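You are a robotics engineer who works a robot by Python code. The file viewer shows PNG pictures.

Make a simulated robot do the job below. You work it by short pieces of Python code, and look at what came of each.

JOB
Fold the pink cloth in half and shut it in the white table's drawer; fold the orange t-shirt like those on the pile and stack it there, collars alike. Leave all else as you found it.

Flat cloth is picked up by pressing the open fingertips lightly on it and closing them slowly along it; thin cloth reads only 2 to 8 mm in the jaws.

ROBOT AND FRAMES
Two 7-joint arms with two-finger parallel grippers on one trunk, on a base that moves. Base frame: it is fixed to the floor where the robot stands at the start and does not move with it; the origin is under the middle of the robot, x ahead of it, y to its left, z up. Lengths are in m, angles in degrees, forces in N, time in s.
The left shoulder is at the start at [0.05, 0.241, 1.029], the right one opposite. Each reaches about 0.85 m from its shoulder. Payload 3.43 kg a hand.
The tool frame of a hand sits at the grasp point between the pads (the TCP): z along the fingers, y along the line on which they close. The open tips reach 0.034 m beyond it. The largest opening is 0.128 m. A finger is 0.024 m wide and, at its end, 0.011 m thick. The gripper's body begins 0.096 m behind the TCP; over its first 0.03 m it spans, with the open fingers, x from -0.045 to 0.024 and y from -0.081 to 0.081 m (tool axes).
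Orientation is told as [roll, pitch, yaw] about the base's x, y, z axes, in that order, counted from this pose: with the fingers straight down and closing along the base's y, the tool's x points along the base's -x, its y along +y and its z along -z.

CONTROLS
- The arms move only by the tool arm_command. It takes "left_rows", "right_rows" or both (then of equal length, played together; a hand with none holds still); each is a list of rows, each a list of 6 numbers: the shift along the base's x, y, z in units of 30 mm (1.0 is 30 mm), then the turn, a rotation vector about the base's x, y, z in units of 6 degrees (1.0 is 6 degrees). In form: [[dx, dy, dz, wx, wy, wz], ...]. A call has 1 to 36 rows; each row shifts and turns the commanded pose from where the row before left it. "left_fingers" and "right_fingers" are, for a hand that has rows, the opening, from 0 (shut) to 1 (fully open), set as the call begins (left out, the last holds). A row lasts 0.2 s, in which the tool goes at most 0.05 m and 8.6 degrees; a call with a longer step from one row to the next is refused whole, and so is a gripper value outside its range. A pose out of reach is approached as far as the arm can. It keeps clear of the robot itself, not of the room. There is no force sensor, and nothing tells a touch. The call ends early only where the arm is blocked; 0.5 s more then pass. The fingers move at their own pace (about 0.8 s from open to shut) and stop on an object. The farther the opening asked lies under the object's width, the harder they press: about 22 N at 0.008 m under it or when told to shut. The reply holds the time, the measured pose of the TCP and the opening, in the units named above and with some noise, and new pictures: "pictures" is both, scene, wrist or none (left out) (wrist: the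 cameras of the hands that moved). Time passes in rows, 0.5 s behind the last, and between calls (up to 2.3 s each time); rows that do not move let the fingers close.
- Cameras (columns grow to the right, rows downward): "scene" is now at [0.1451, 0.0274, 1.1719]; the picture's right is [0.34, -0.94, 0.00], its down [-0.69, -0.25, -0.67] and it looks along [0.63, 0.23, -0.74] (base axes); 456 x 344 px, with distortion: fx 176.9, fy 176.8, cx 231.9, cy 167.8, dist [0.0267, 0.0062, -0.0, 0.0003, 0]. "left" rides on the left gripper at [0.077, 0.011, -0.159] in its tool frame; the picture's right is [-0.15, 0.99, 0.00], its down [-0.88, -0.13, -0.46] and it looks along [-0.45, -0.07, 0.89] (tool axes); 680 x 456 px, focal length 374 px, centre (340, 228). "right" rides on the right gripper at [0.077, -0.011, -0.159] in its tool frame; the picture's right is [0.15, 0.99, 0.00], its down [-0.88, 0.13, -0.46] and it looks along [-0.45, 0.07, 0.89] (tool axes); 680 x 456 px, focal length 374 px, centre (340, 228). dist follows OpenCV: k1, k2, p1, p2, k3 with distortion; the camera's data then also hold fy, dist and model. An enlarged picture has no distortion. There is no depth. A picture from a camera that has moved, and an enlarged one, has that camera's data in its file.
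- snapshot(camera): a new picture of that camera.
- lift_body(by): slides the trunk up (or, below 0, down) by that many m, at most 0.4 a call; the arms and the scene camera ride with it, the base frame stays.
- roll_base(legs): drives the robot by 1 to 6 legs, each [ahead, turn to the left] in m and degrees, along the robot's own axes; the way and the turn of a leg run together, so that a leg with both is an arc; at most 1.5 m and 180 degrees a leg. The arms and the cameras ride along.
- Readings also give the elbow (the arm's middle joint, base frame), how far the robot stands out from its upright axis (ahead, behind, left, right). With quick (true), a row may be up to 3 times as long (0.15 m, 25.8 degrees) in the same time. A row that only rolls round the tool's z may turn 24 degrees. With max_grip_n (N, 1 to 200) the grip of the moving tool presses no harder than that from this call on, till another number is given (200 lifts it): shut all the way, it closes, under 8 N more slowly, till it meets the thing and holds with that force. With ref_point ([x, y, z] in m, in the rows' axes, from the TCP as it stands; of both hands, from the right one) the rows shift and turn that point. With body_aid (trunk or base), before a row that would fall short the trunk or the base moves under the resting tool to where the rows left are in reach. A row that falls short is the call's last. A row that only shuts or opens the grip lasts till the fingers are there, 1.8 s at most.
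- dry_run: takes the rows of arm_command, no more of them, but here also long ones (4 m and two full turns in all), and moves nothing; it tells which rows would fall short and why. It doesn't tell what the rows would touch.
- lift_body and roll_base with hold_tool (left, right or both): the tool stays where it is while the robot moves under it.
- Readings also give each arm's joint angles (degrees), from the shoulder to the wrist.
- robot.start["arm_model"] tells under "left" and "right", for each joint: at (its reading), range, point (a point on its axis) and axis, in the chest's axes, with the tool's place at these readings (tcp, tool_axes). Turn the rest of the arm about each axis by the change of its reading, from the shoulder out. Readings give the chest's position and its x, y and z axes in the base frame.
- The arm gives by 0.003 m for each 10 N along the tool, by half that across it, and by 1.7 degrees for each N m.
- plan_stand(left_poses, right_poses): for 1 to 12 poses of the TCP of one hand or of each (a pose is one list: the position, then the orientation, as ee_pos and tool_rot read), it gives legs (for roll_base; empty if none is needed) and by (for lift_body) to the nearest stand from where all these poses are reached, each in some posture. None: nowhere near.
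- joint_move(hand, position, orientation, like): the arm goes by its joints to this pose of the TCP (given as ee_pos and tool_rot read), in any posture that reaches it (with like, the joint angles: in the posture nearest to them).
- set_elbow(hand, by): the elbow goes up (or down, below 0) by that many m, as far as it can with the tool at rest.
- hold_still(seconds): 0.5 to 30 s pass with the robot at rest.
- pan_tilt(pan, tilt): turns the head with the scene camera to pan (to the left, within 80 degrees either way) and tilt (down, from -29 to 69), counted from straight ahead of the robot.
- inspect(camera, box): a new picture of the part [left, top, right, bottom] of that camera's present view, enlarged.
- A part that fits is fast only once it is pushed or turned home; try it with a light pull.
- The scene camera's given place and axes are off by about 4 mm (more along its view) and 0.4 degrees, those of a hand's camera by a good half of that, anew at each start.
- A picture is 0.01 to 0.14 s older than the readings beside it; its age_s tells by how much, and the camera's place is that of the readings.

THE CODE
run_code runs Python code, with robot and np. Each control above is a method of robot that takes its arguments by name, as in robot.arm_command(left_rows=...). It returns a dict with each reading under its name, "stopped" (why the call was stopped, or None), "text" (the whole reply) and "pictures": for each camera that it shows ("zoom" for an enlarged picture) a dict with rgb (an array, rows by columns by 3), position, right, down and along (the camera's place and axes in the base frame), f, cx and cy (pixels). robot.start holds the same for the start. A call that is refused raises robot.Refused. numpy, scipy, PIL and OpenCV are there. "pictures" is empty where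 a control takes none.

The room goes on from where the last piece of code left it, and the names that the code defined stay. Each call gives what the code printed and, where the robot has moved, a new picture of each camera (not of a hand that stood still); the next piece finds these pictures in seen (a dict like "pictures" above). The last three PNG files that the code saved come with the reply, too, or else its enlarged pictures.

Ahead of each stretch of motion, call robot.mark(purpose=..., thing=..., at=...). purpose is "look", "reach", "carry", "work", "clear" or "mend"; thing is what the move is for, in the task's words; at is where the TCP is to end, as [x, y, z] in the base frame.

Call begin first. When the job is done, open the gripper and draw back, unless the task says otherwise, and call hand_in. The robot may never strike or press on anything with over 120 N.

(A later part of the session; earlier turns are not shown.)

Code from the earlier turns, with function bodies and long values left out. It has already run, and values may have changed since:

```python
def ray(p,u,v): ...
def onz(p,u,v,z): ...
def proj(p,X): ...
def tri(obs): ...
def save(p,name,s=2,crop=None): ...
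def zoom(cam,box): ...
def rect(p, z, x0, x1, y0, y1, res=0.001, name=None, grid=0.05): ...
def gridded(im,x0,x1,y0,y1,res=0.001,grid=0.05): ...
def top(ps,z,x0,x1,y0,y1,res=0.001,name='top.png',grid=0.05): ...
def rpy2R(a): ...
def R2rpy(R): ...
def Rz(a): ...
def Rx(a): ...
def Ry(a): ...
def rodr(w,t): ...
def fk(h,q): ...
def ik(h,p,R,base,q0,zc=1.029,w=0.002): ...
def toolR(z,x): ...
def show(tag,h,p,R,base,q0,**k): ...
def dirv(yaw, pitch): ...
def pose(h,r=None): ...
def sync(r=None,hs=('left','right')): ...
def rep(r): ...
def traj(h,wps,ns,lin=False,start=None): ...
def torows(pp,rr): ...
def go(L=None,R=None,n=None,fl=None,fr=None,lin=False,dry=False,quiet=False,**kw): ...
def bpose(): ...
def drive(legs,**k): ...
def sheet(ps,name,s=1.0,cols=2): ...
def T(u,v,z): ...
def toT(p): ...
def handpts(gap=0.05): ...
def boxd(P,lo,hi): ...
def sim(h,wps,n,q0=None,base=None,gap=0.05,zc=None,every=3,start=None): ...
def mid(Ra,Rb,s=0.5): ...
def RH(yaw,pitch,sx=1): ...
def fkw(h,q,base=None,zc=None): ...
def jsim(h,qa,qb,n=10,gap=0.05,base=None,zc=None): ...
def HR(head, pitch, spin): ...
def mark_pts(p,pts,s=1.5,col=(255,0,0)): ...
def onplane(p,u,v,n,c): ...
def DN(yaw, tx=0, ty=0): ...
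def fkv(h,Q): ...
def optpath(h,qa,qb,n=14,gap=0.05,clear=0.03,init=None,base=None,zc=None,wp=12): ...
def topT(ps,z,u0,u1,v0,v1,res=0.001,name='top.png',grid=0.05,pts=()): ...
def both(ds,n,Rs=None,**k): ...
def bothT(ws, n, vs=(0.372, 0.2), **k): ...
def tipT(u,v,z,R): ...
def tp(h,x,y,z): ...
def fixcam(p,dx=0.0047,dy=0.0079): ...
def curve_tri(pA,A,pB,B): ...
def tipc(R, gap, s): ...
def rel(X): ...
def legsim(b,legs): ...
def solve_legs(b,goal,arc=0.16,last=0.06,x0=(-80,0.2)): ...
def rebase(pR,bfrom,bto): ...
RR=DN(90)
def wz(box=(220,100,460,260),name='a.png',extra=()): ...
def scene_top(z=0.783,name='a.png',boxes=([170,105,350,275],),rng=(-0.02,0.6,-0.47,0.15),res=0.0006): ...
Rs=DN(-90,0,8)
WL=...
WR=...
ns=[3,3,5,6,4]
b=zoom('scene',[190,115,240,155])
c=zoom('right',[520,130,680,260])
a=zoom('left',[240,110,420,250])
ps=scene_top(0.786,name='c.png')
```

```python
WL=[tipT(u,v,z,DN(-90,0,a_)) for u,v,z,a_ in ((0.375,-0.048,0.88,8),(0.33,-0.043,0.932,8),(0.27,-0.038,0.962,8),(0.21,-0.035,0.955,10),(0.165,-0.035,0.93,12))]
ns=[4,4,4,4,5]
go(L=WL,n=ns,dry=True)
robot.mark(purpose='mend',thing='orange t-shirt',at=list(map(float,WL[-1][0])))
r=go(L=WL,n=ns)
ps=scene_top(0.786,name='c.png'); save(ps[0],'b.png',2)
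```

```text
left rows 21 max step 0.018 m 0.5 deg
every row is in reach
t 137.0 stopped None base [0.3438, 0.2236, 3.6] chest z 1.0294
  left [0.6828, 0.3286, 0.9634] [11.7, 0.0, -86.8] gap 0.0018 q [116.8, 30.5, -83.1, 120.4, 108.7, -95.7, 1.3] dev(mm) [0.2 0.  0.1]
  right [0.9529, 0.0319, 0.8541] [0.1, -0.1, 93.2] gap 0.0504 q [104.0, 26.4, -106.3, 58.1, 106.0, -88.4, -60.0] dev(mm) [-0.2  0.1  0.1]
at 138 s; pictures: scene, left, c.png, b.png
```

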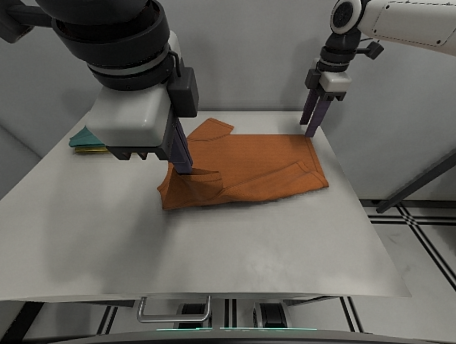

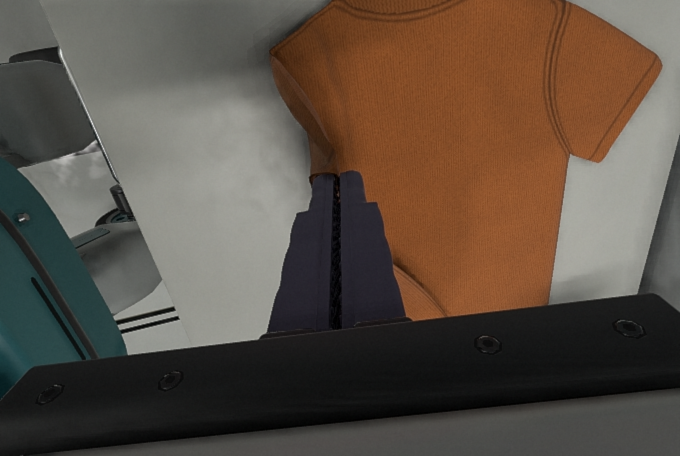

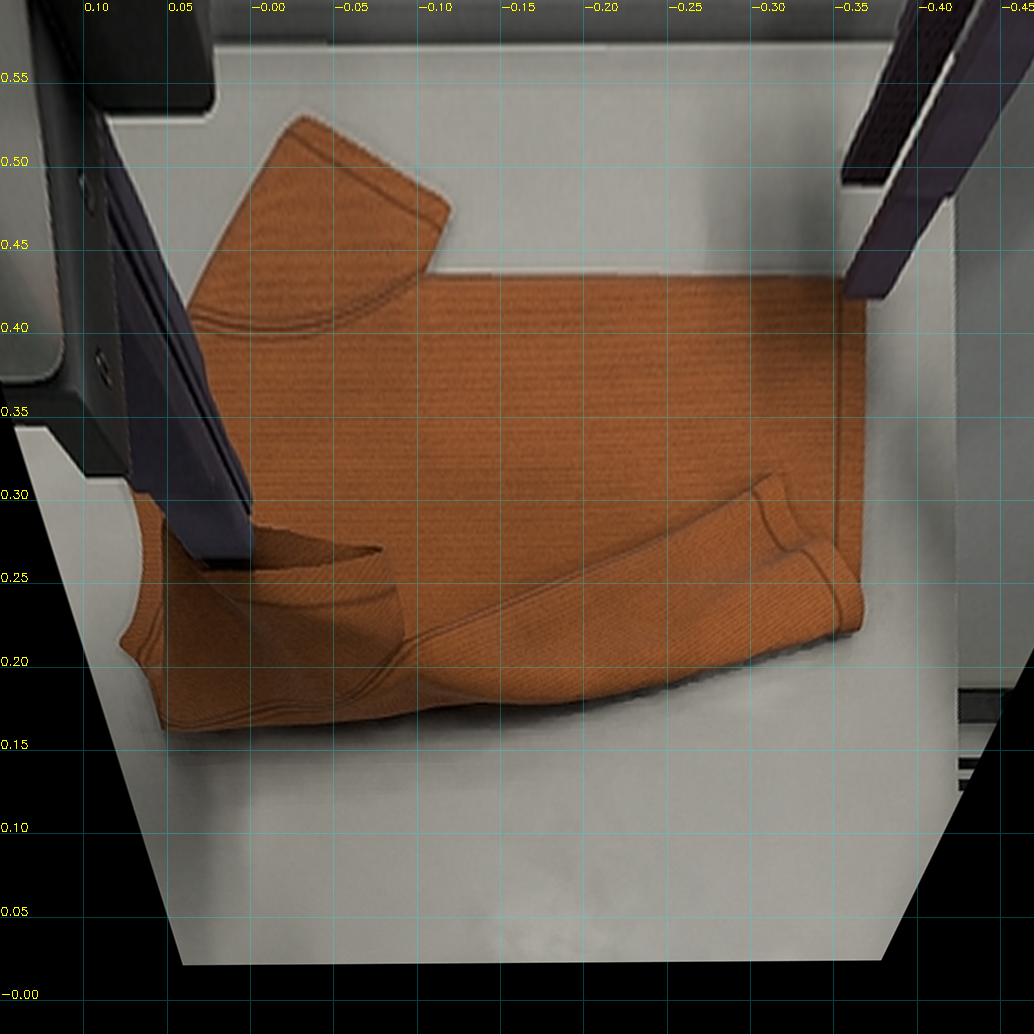

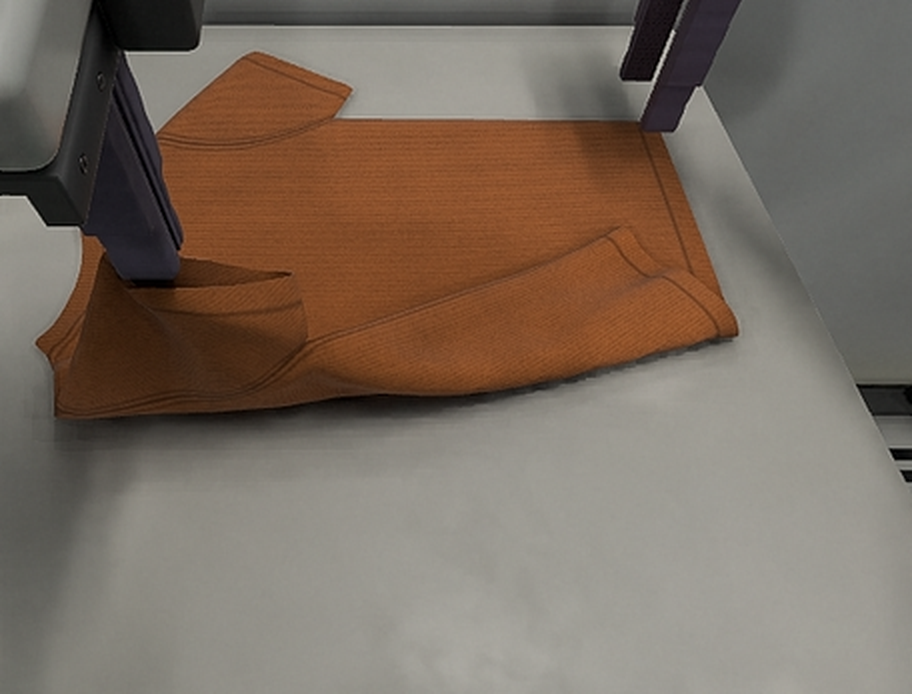

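```python
WR=[tipT(0.29,-0.335,0.835,RR)]
robot.mark(purpose='mend',thing='orange t-shirt',at=list(map(float,WR[-1][0])))
r=go(R=WR,n=7,fr=0.04)
a=zoom('right',[220,80,500,280]); save(a,'a.png',1.5)
b=fixcam(zoom('scene',[275,145,345,200])); save(b,'b.png',2)
```

```text
t 139.7 stopped None base [0.3438, 0.2236, 3.6] chest z 1.0289
  left [0.6831, 0.3286, 0.9635] [11.7, 0.0, -86.8] gap 0.0018 q [116.9, 30.5, -83.0, 120.2, 108.8, -95.8, 1.2] dev(mm) [0.5 0.  0.2]
  right [0.8306, 0.0354, 0.8691] [0.0, -0.1, 93.1] gap 0.0404 q [113.0, 43.2, -107.5, 97.1, 106.3, -86.6, -38.8] dev(mm) [-0.1 -0.8  0.1]
at 140 s; pictures: scene, right, a.png, b.png
```

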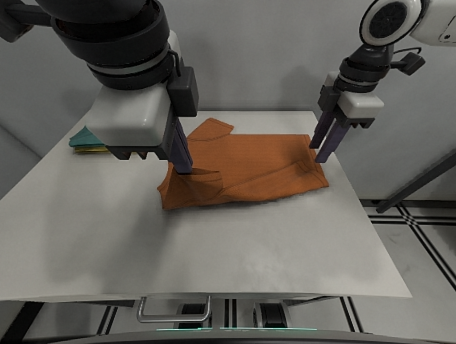

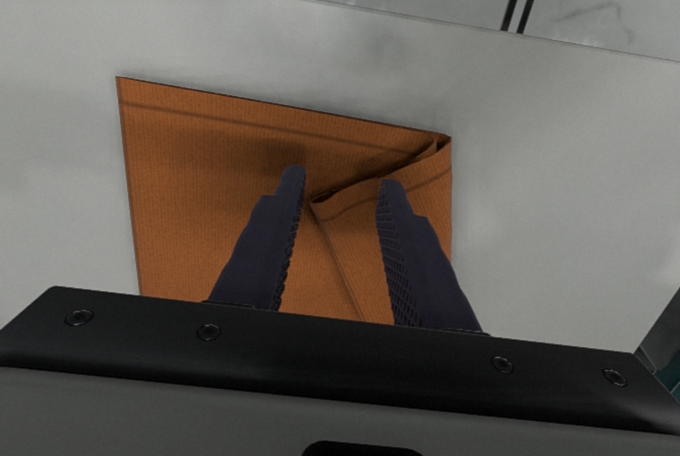

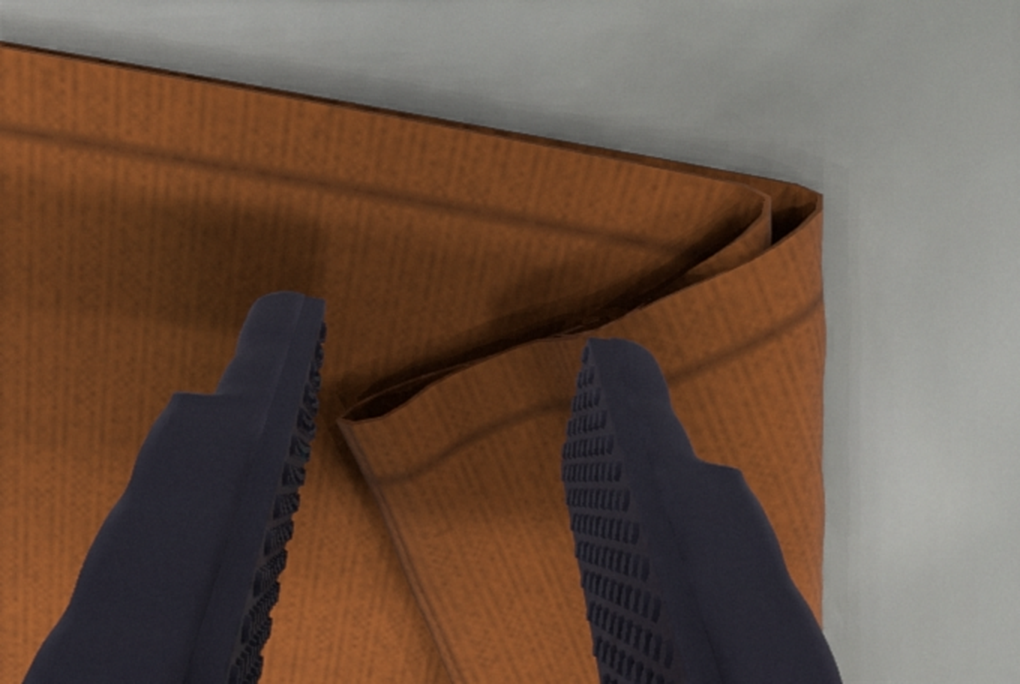

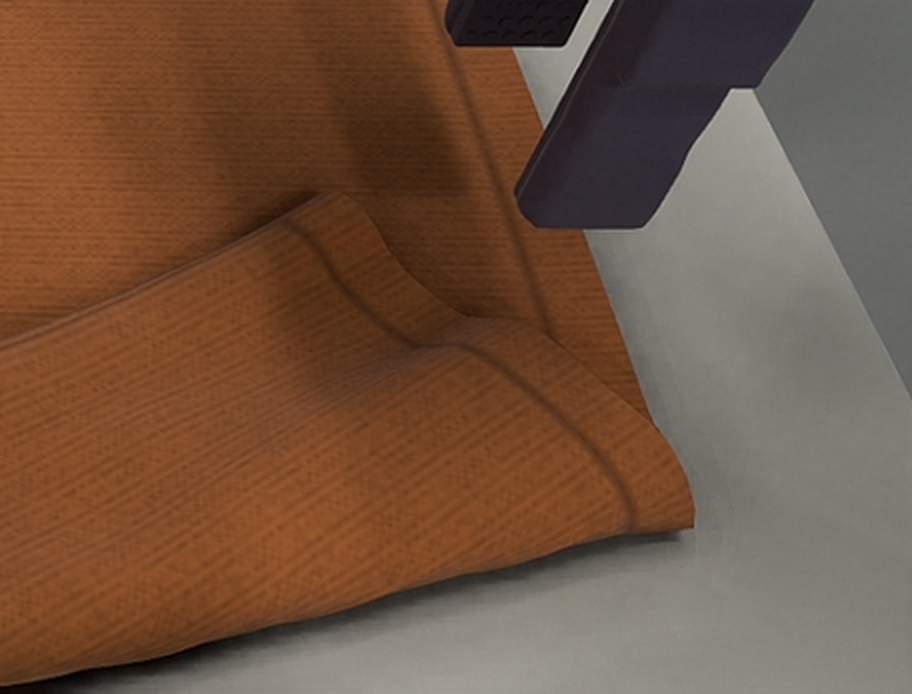

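```python
A=np.array([(340,420),(400,405),(460,367),(540,338),(620,318),(700,285),(770,248),(820,205)])/1.5
C=curve_tri(a,A,b,np.array([(322,193),(345,196),(375,225),(410,275),(460,314),(530,323),(570,350),(620,395),(670,440),(692,490),(693,527)])/2)
print(toT(tri([(a,340/1.5,420/1.5),(b,322/2,193/2)])[0]))
i=topT([seen['right']],0.79,0.17,0.45,-0.42,-0.2,0.0003,'a.png',grid=0.02)
```

```text
[227. 280.] [ 0.3059 -0.3095  0.7951] [0.0, 0.0]
[267. 270.] [ 0.2947 -0.3152  0.7971] [0.0001, 0.0001]
[307. 245.] [ 0.2839 -0.3227  0.7917] [0.0001, 0.0001]
[360. 225.] [ 0.2699 -0.3322  0.7952] [0.0001, 0.0001]
[413. 212.] [ 0.2571 -0.3412  0.8036] [0.0001, 0.0001]
[467. 190.] [ 0.2441 -0.3494  0.8036] [0.0, 0.0]
[513. 165.] [ 0.2327 -0.3576  0.8019] [0.0001, 0.0001]
[547. 137.] [ 0.2224 -0.3641  0.7907] [0.0, 0.0]
[ 0.3067 -0.3079  0.7935]
at 140 s; pictures: a.png
```

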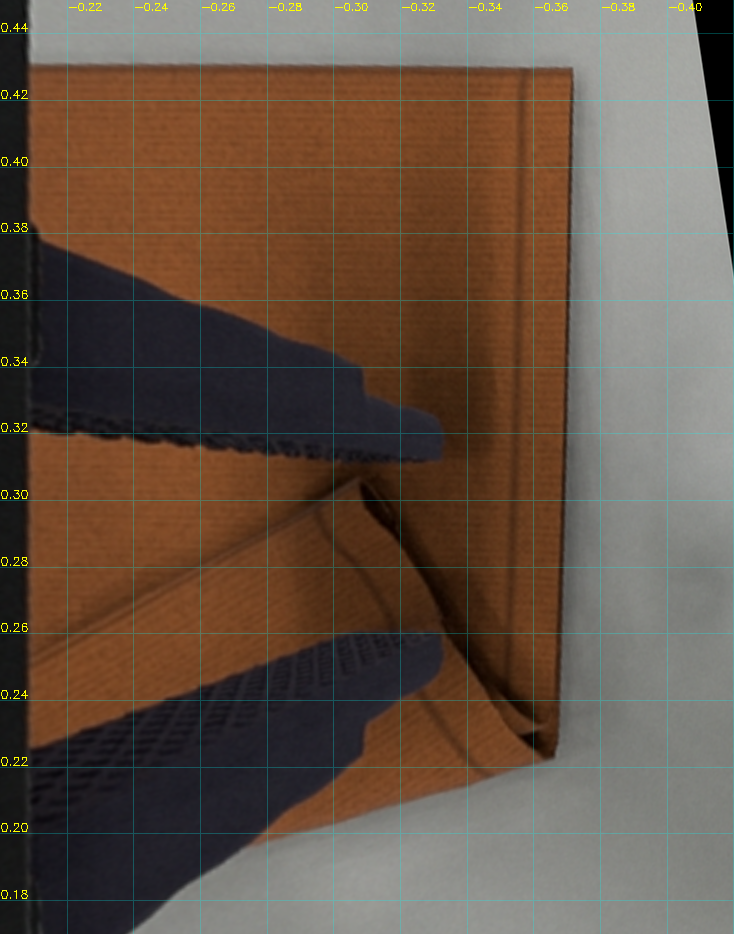

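```python
Rq=DN(117)
WR=[tipT(0.2855,-0.2995,0.808,Rq),tipT(0.2855,-0.2995,0.7872,Rq)]
robot.mark(purpose='mend',thing='orange t-shirt',at=list(map(float,WR[-1][0])))
r=go(R=WR,n=[4,4],quiet=True)
a0=zoom('right',[220,100,460,260])
r=go(R=[(None,None)],n=1,fr=0,max_grip_n=7.5)
a=zoom('right',[220,100,460,260]); sheet([a0,a],'a.png')
b=fixcam(zoom('scene',[275,145,345,200])); save(b,'b.png',2)
```

```text
t 145.1 stopped None base [0.3438, 0.2236, 3.6] chest z 1.0287
  left [0.683, 0.3286, 0.9636] [11.7, 0.0, -86.8] gap 0.0018 q [116.9, 30.5, -83.0, 120.2, 108.8, -95.8, 1.2] dev(mm) [0.4 0.  0.3]
  right [0.824, 0.0715, 0.8212] [0.1, 0.2, 120.2] gap 0.0037 q [106.7, 38.8, -107.1, 98.8, 101.8, -82.0, -59.5] dev(mm) [-0.3  0.1 -0. ]
a.png cell 680 456
at 145 s; pictures: scene, right, a.png, b.png
```

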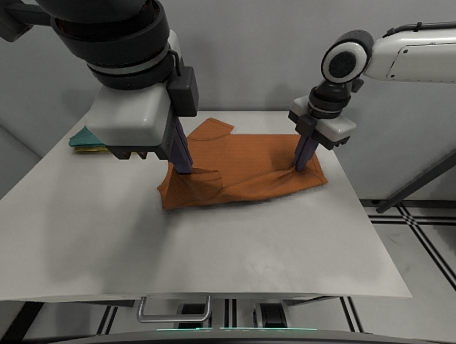

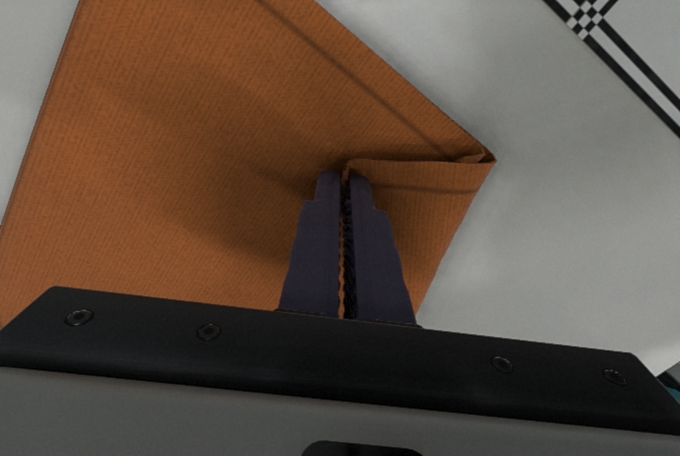

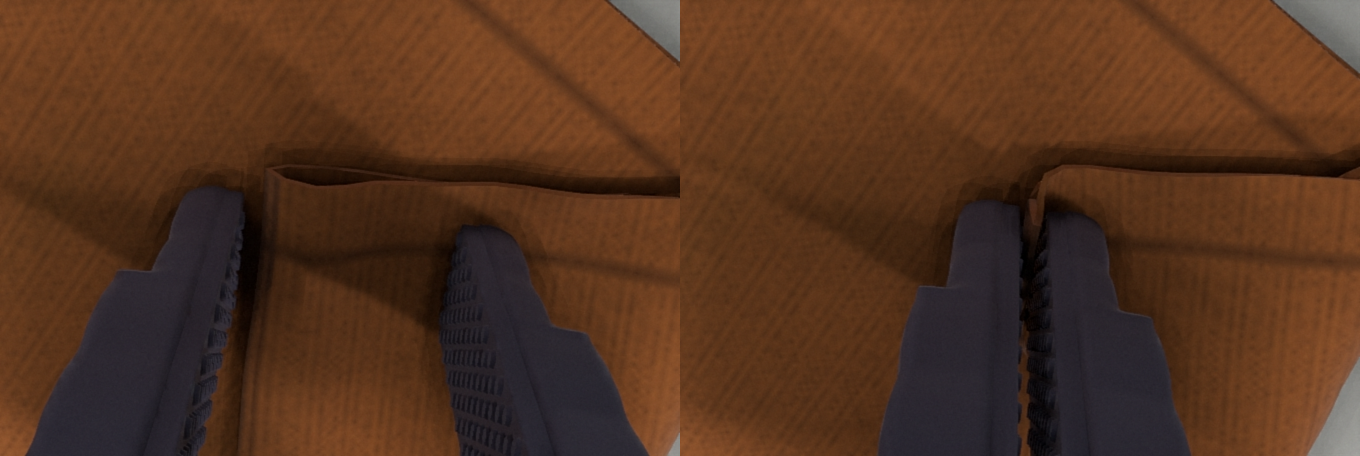

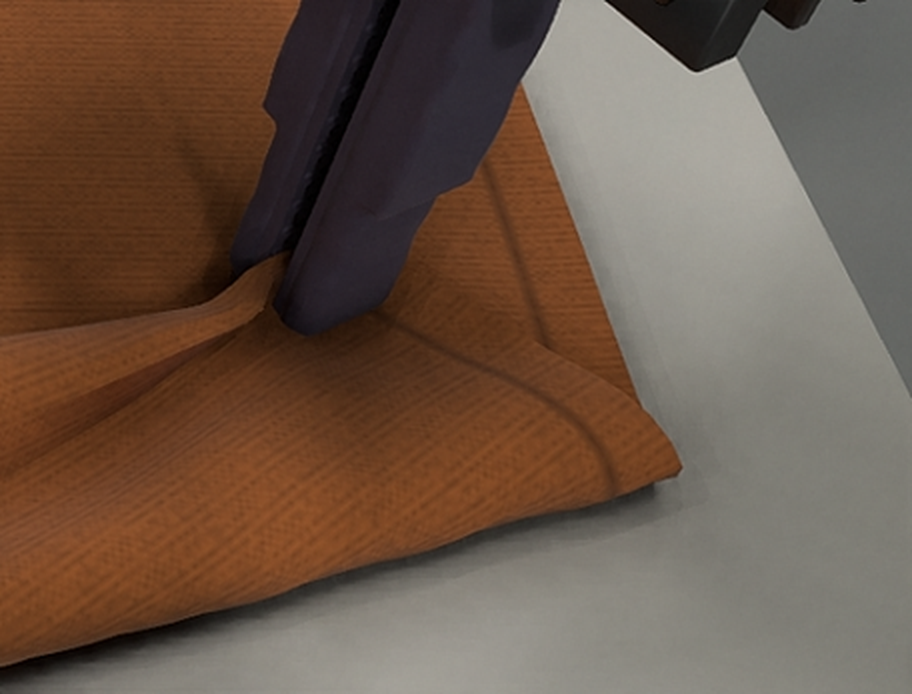

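```python
WR=[tipT(0.275,-0.315,0.825,DN(110)),tipT(0.238,-0.34,0.858,DN(100)),tipT(0.195,-0.352,0.845,DN(92)),tipT(0.168,-0.353,0.822,DN(90))]
WL=[tipT(0.168,-0.038,0.93,DN(-90,0,10)),tipT(0.17,-0.042,0.932,DN(-90,0,8)),tipT(0.172,-0.044,0.932,DN(-90,0,6)),tipT(0.172,-0.044,0.932,DN(-90,0,6))]
ns=[4,5,5,4]
go(L=WL,R=WR,n=ns,dry=True)
robot.mark(purpose='mend',thing='orange t-shirt',at=list(map(float,WR[-1][0])))
r=go(L=WL,R=WR,n=ns,fr=0,fl=0,max_grip_n=15)
ps=scene_top(0.784,name='c.png'); save(ps[0],'b.png',2)
```

```text
left rows 18 max step 0.001 m 0.5 deg
right rows 18 max step 0.013 m 2.0 deg
every row is in reach
t 149.2 stopped None base [0.3438, 0.2236, 3.6] chest z 1.0288
  left [0.6935, 0.3207, 0.9656] [6.2, -0.1, -86.8] gap 0.0018 q [115.1, 28.2, -83.2, 113.2, 111.7, -97.4, -2.9] dev(mm) [-0.1  0.5 -0.2]
  right [0.7091, 0.0119, 0.8561] [-0.2, 0.0, 93.3] gap 0.0035 q [117.8, 59.1, -108.3, 126.6, 104.6, -86.5, -25.0] dev(mm) [-0.7  0.3  0.1]
at 149 s; pictures: scene, right, left, c.png, b.png
```

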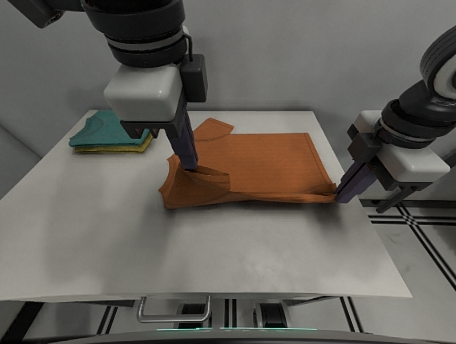

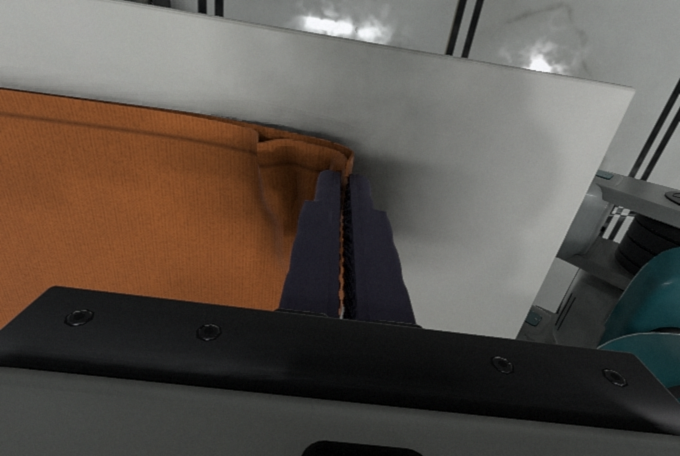

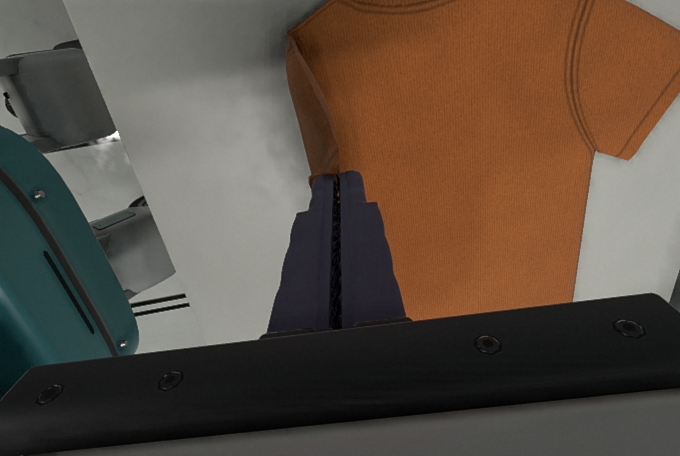

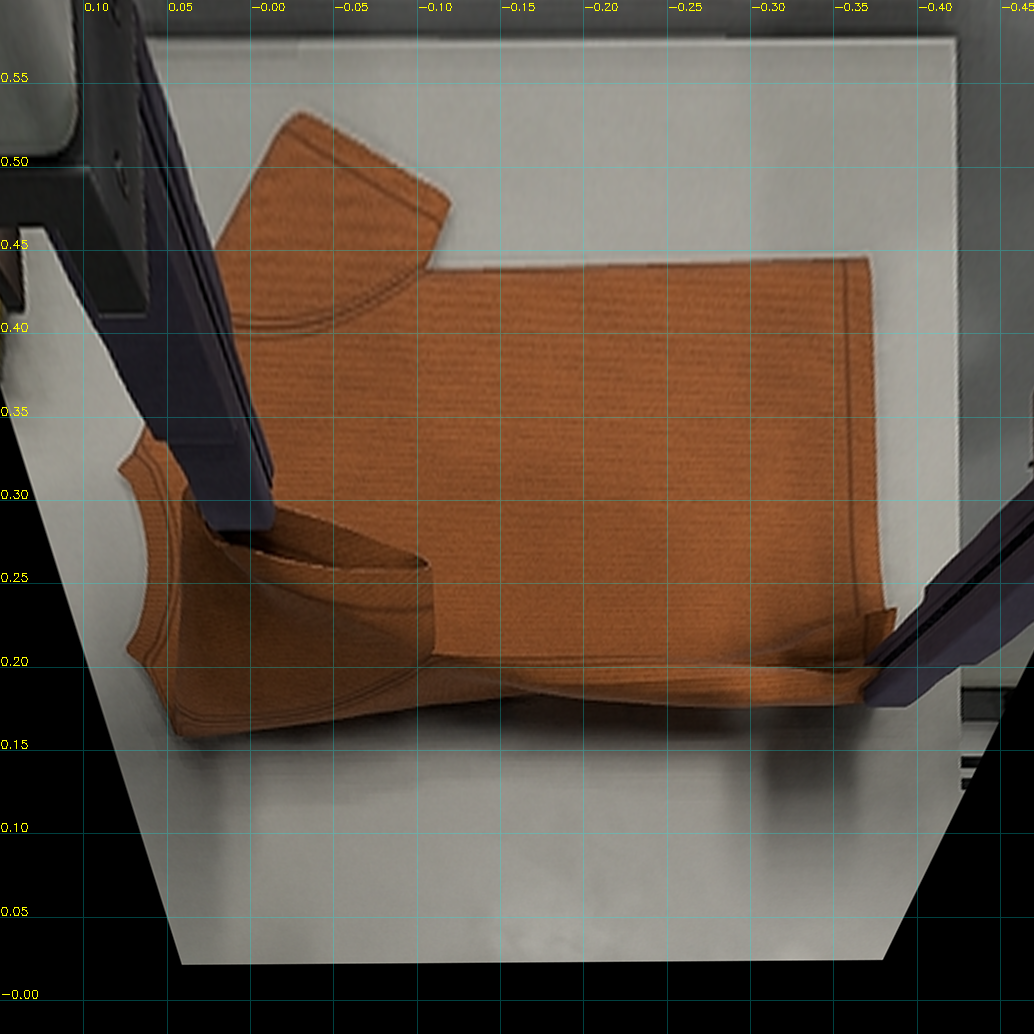

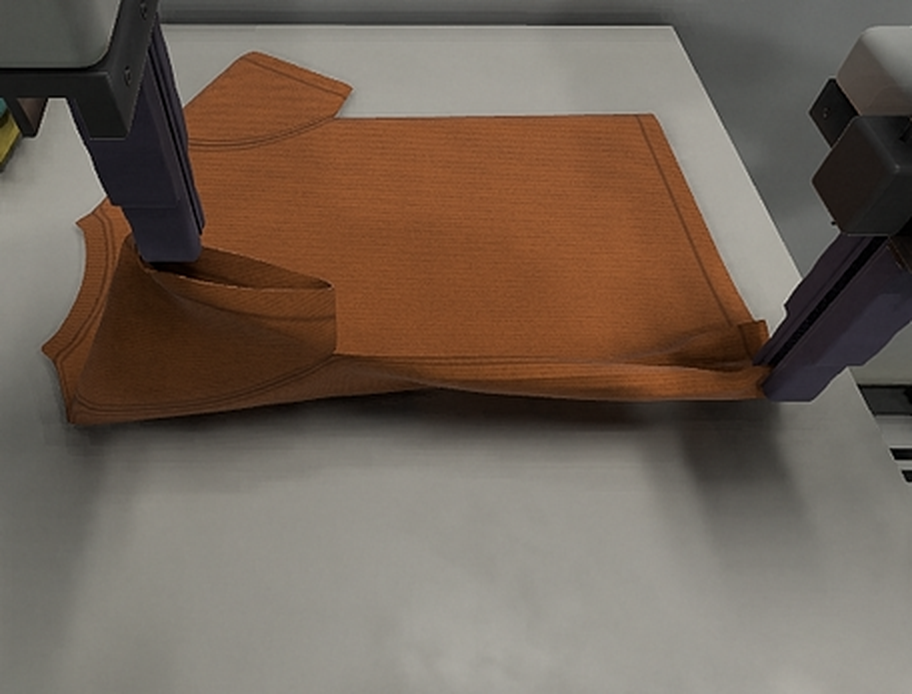

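```python
a=zoom('right',[220,100,400,260]); save(a,'a.png',1.5)
b=fixcam(zoom('scene',[290,165,350,215])); save(b,'b.png',2)
```

```text
at 149 s; pictures: a.png, b.png
```

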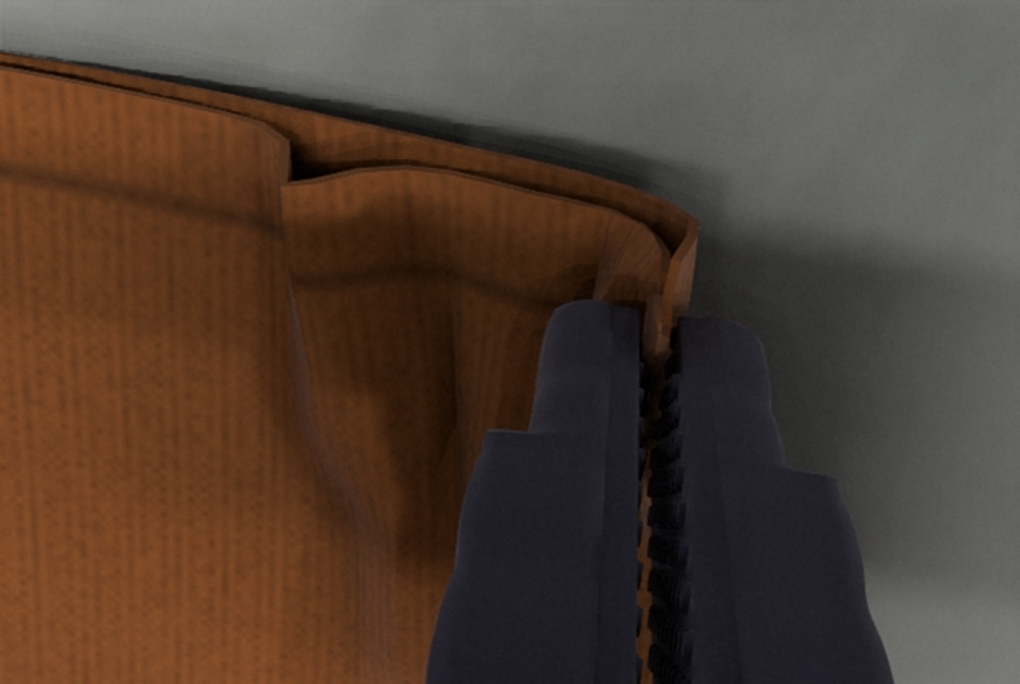

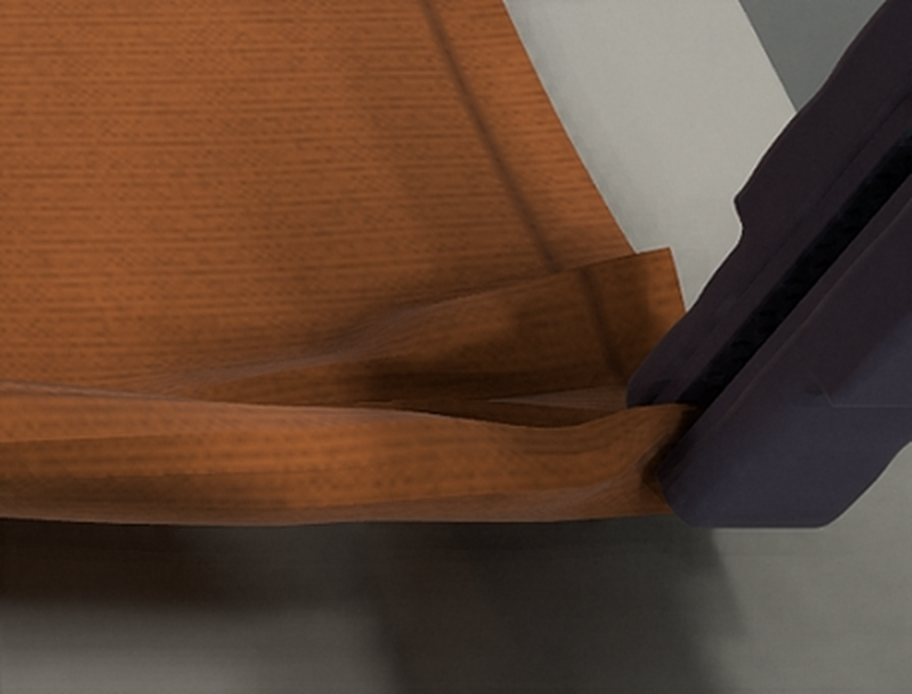

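```python
WR=[tipT(0.145,-0.351,0.81,RR),tipT(0.126,-0.35,0.80,RR)]
WL=[tipT(0.165,-0.046,0.926,DN(-90,0,6)),tipT(0.16,-0.048,0.92,DN(-90,0,6))]
robot.mark(purpose='mend',thing='orange t-shirt',at=list(map(float,WR[-1][0])))
r=go(L=WL,R=WR,n=[3,3])
ps=scene_top(0.784,name='c.png'); save(ps[0],'b.png',2)
```

```text
t 150.9 stopped None base [0.3438, 0.2236, 3.6] chest z 1.0288
  left [0.6824, 0.3156, 0.954] [5.8, -0.1, -86.8] gap 0.0018 q [114.3, 27.8, -83.5, 115.6, 111.4, -96.1, -0.4] dev(mm) [0.6 0.1 0.2]
  right [0.6677, 0.012, 0.834] [-0.1, 0.0, 93.3] gap 0.0035 q [116.3, 62.7, -109.0, 136.0, 101.4, -84.8, -19.0] dev(mm) [-0.  -0.3 -0. ]
at 151 s; pictures: scene, right, left, c.png, b.png
```

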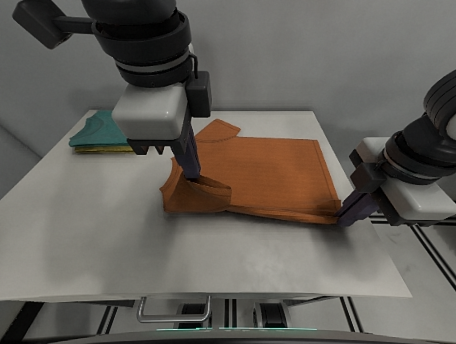

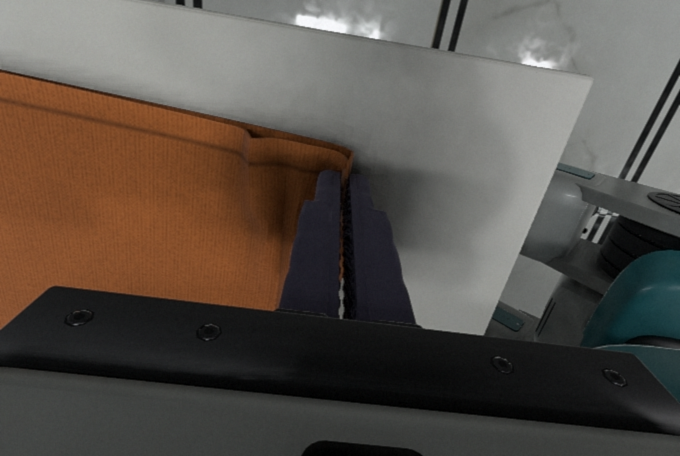

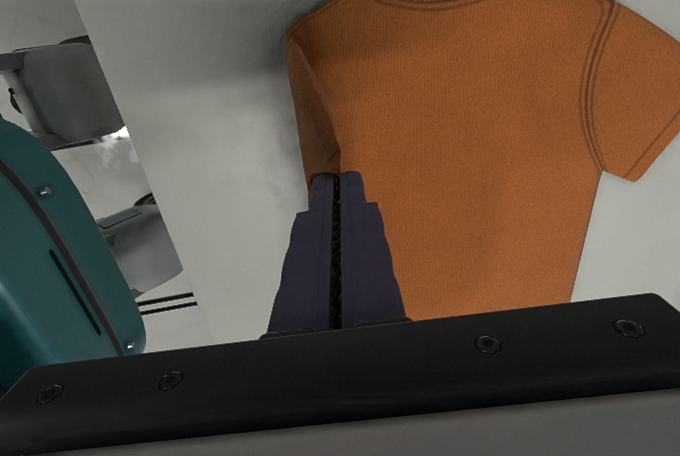

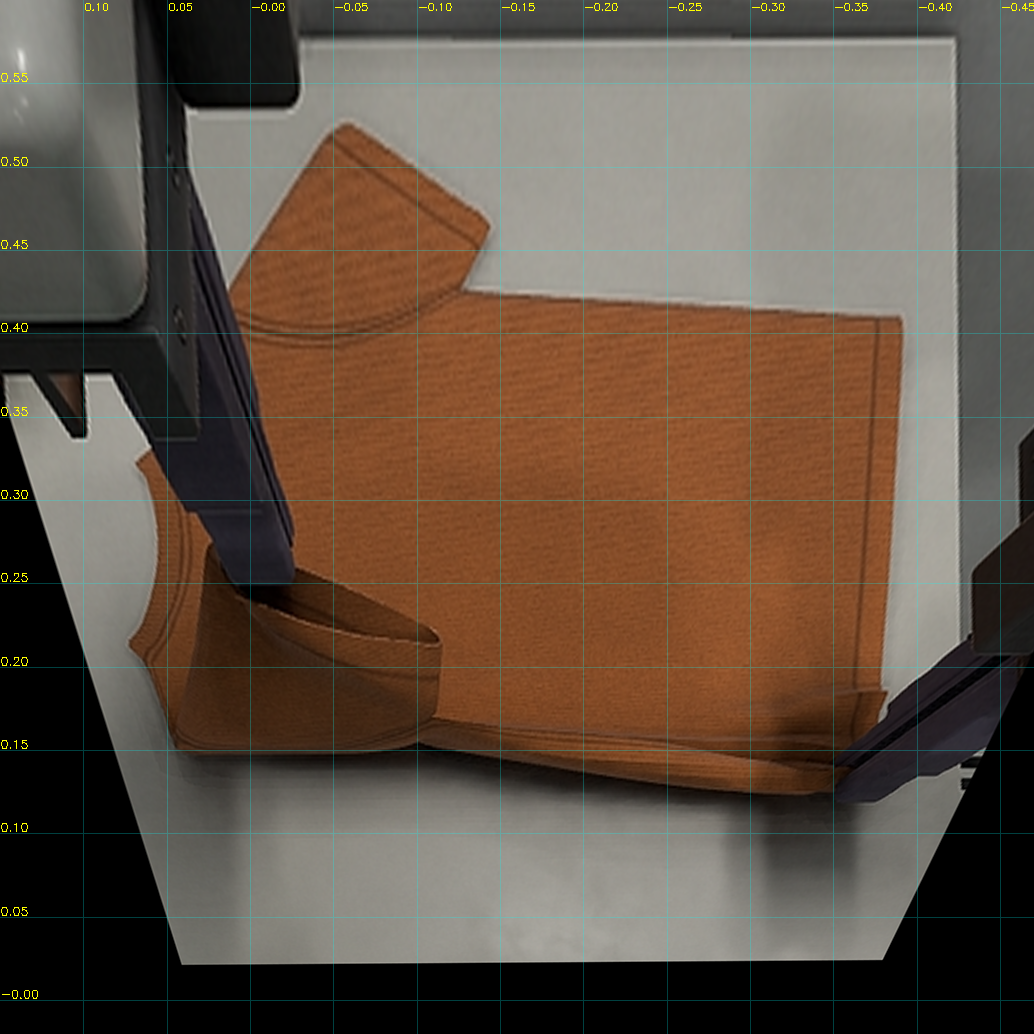

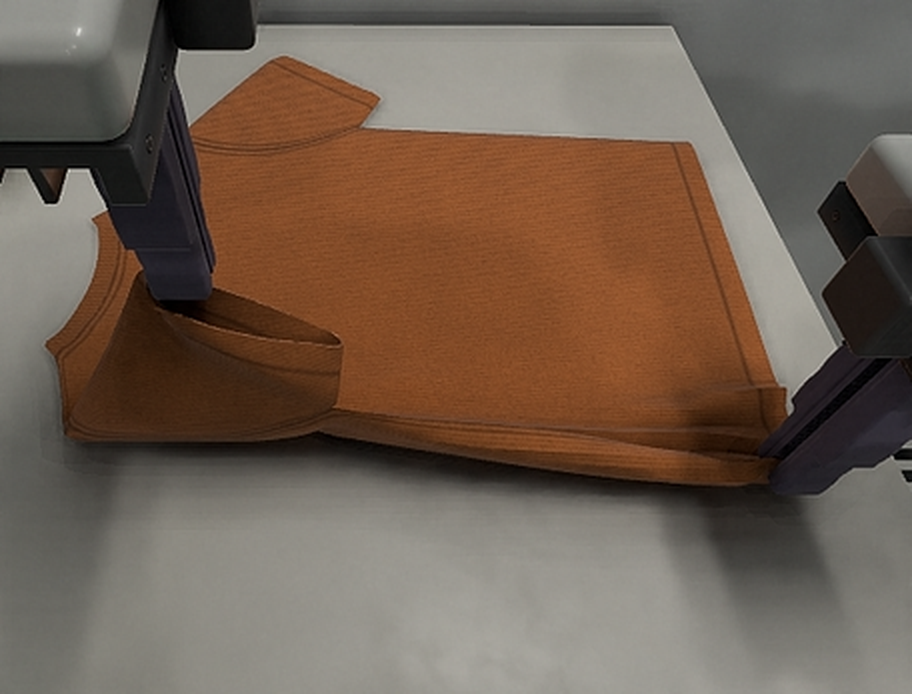

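```python
WL=[tipT(0.19,-0.05,0.925,DN(-92,0,0)),tipT(0.25,-0.054,0.90,DN(-93,0,-8)),tipT(0.30,-0.057,0.855,DN(-93.5,0,-14)),tipT(0.33,-0.059,0.803,DN(-93.5,0,-18))]
WR=[tipT(0.143,-0.351,0.817,DN(89,0,-8)),tipT(0.168,-0.352,0.821,DN(88,0,-18)),tipT(0.188,-0.353,0.815,DN(87,0,-28)),tipT(0.198,-0.354,0.806,DN(86.5,0,-35))]
ns=[4,5,5,6]
go(L=WL,R=WR,n=ns,dry=True)
robot.mark(purpose='mend',thing='orange t-shirt',at=list(map(float,WL[-1][0])))
r=go(L=WL,R=WR,n=ns)
ps=scene_top(0.786,name='c.png'); save(ps[0],'b.png',2)
```

```text
left rows 20 max step 0.015 m 1.6 deg
right rows 20 max step 0.008 m 2.0 deg
every row is in reach
t 155.5 stopped None base [0.3438, 0.2235, 3.6] chest z 1.0296
  left [0.8662, 0.3143, 0.8355] [-18.0, -1.1, -90.2] gap 0.0018 q [93.8, 2.5, -91.9, 42.5, 105.6, -105.4, -52.1] dev(mm) [ 0.  -0.2  0.2]
  right [0.7591, 0.0136, 0.8337] [34.8, 2.0, 90.3] gap 0.0034 q [103.5, 37.3, -111.8, 81.3, 125.7, -105.1, -44.7] dev(mm) [-0.2  0.3 -0.2]
at 155 s; pictures: scene, right, left, c.png, b.png
```

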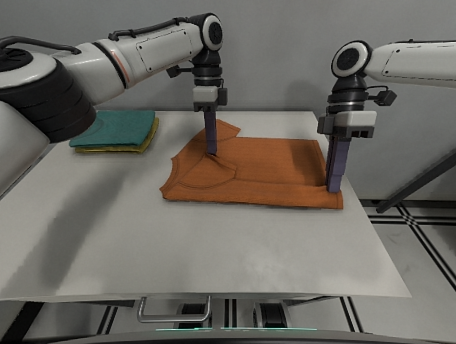

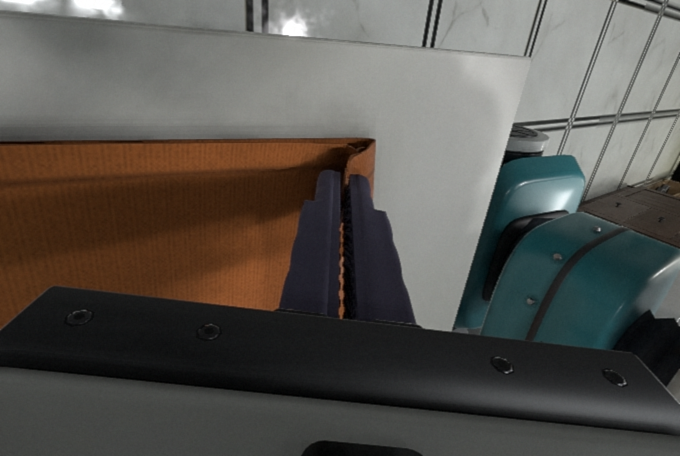

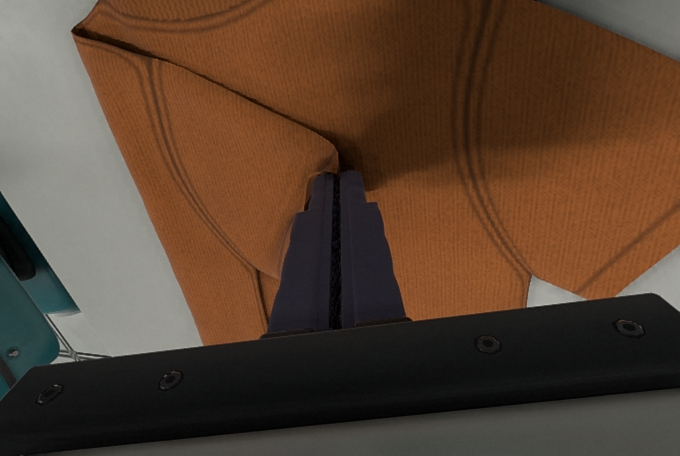

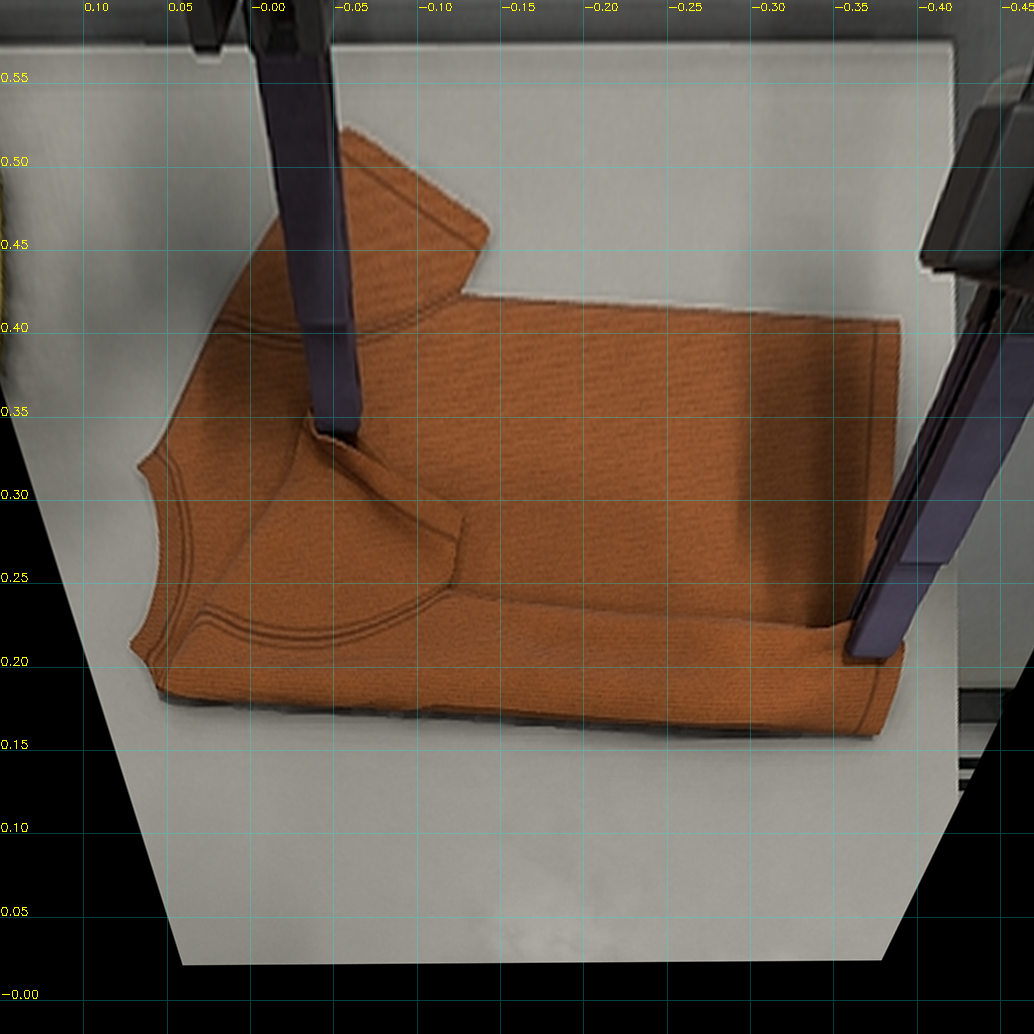

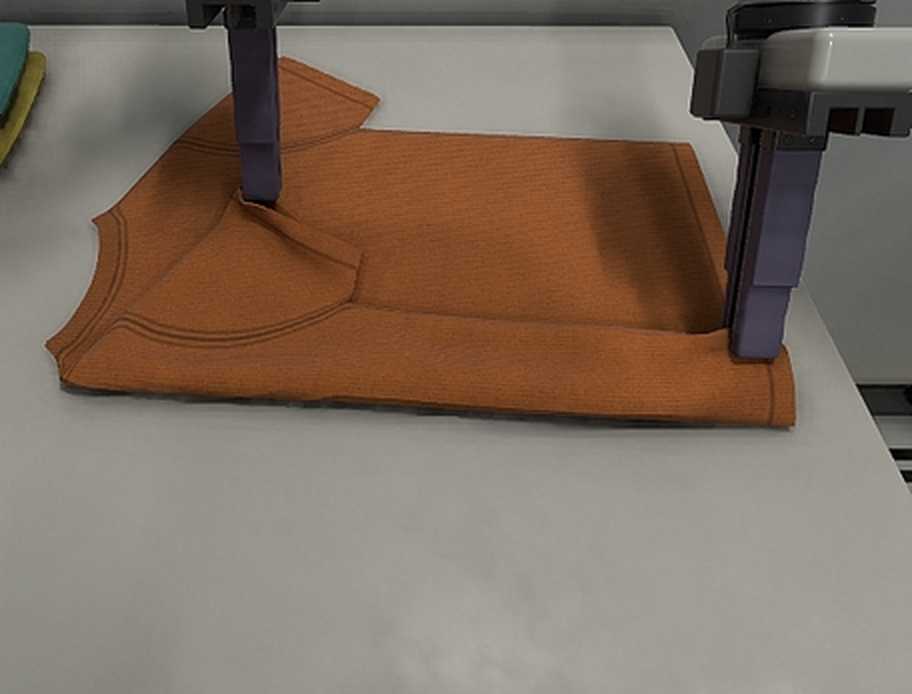

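```python
robot.mark(purpose='clear',thing='orange t-shirt',at=list(map(float,tipT(0.332,-0.062,0.84,DN(-93.5,0,-8))[0])))
r=go(L=[tipT(0.332,-0.06,0.804,DN(-93.5,0,-18))],R=[tipT(0.199,-0.354,0.812,DN(86.5,0,-35))],n=4,fl=0.018,fr=0.046,max_grip_n=200,quiet=True)
r=go(L=[tipT(0.331,-0.064,0.82,DN(-93.5,0,-14)),tipT(0.333,-0.066,0.845,DN(-90,0,-6))],R=[tipT(0.215,-0.355,0.826,DN(86.5,0,-28)),tipT(0.25,-0.357,0.842,DN(86.5,0,-16))],n=[3,3])
ps=scene_top(0.786,name='c.png'); save(ps[0],'b.png',2)
```

```text
t 158.4 stopped None base [0.3438, 0.2235, 3.6] chest z 1.0282
  left [0.863, 0.3072, 0.8787] [-6.1, -0.1, -86.8] gap 0.0178 q [100.9, 10.1, -92.3, 62.4, 104.6, -98.3, -37.2] dev(mm) [ 0.4 -0.1 -0.1]
  right [0.8008, 0.0122, 0.8743] [16.0, 0.9, 89.9] gap 0.0462 q [112.2, 41.4, -109.6, 88.1, 117.8, -97.9, -42.6] dev(mm) [-0.5 -0.3 -0.4]
at 158 s; pictures: scene, right, left, c.png, b.png
```

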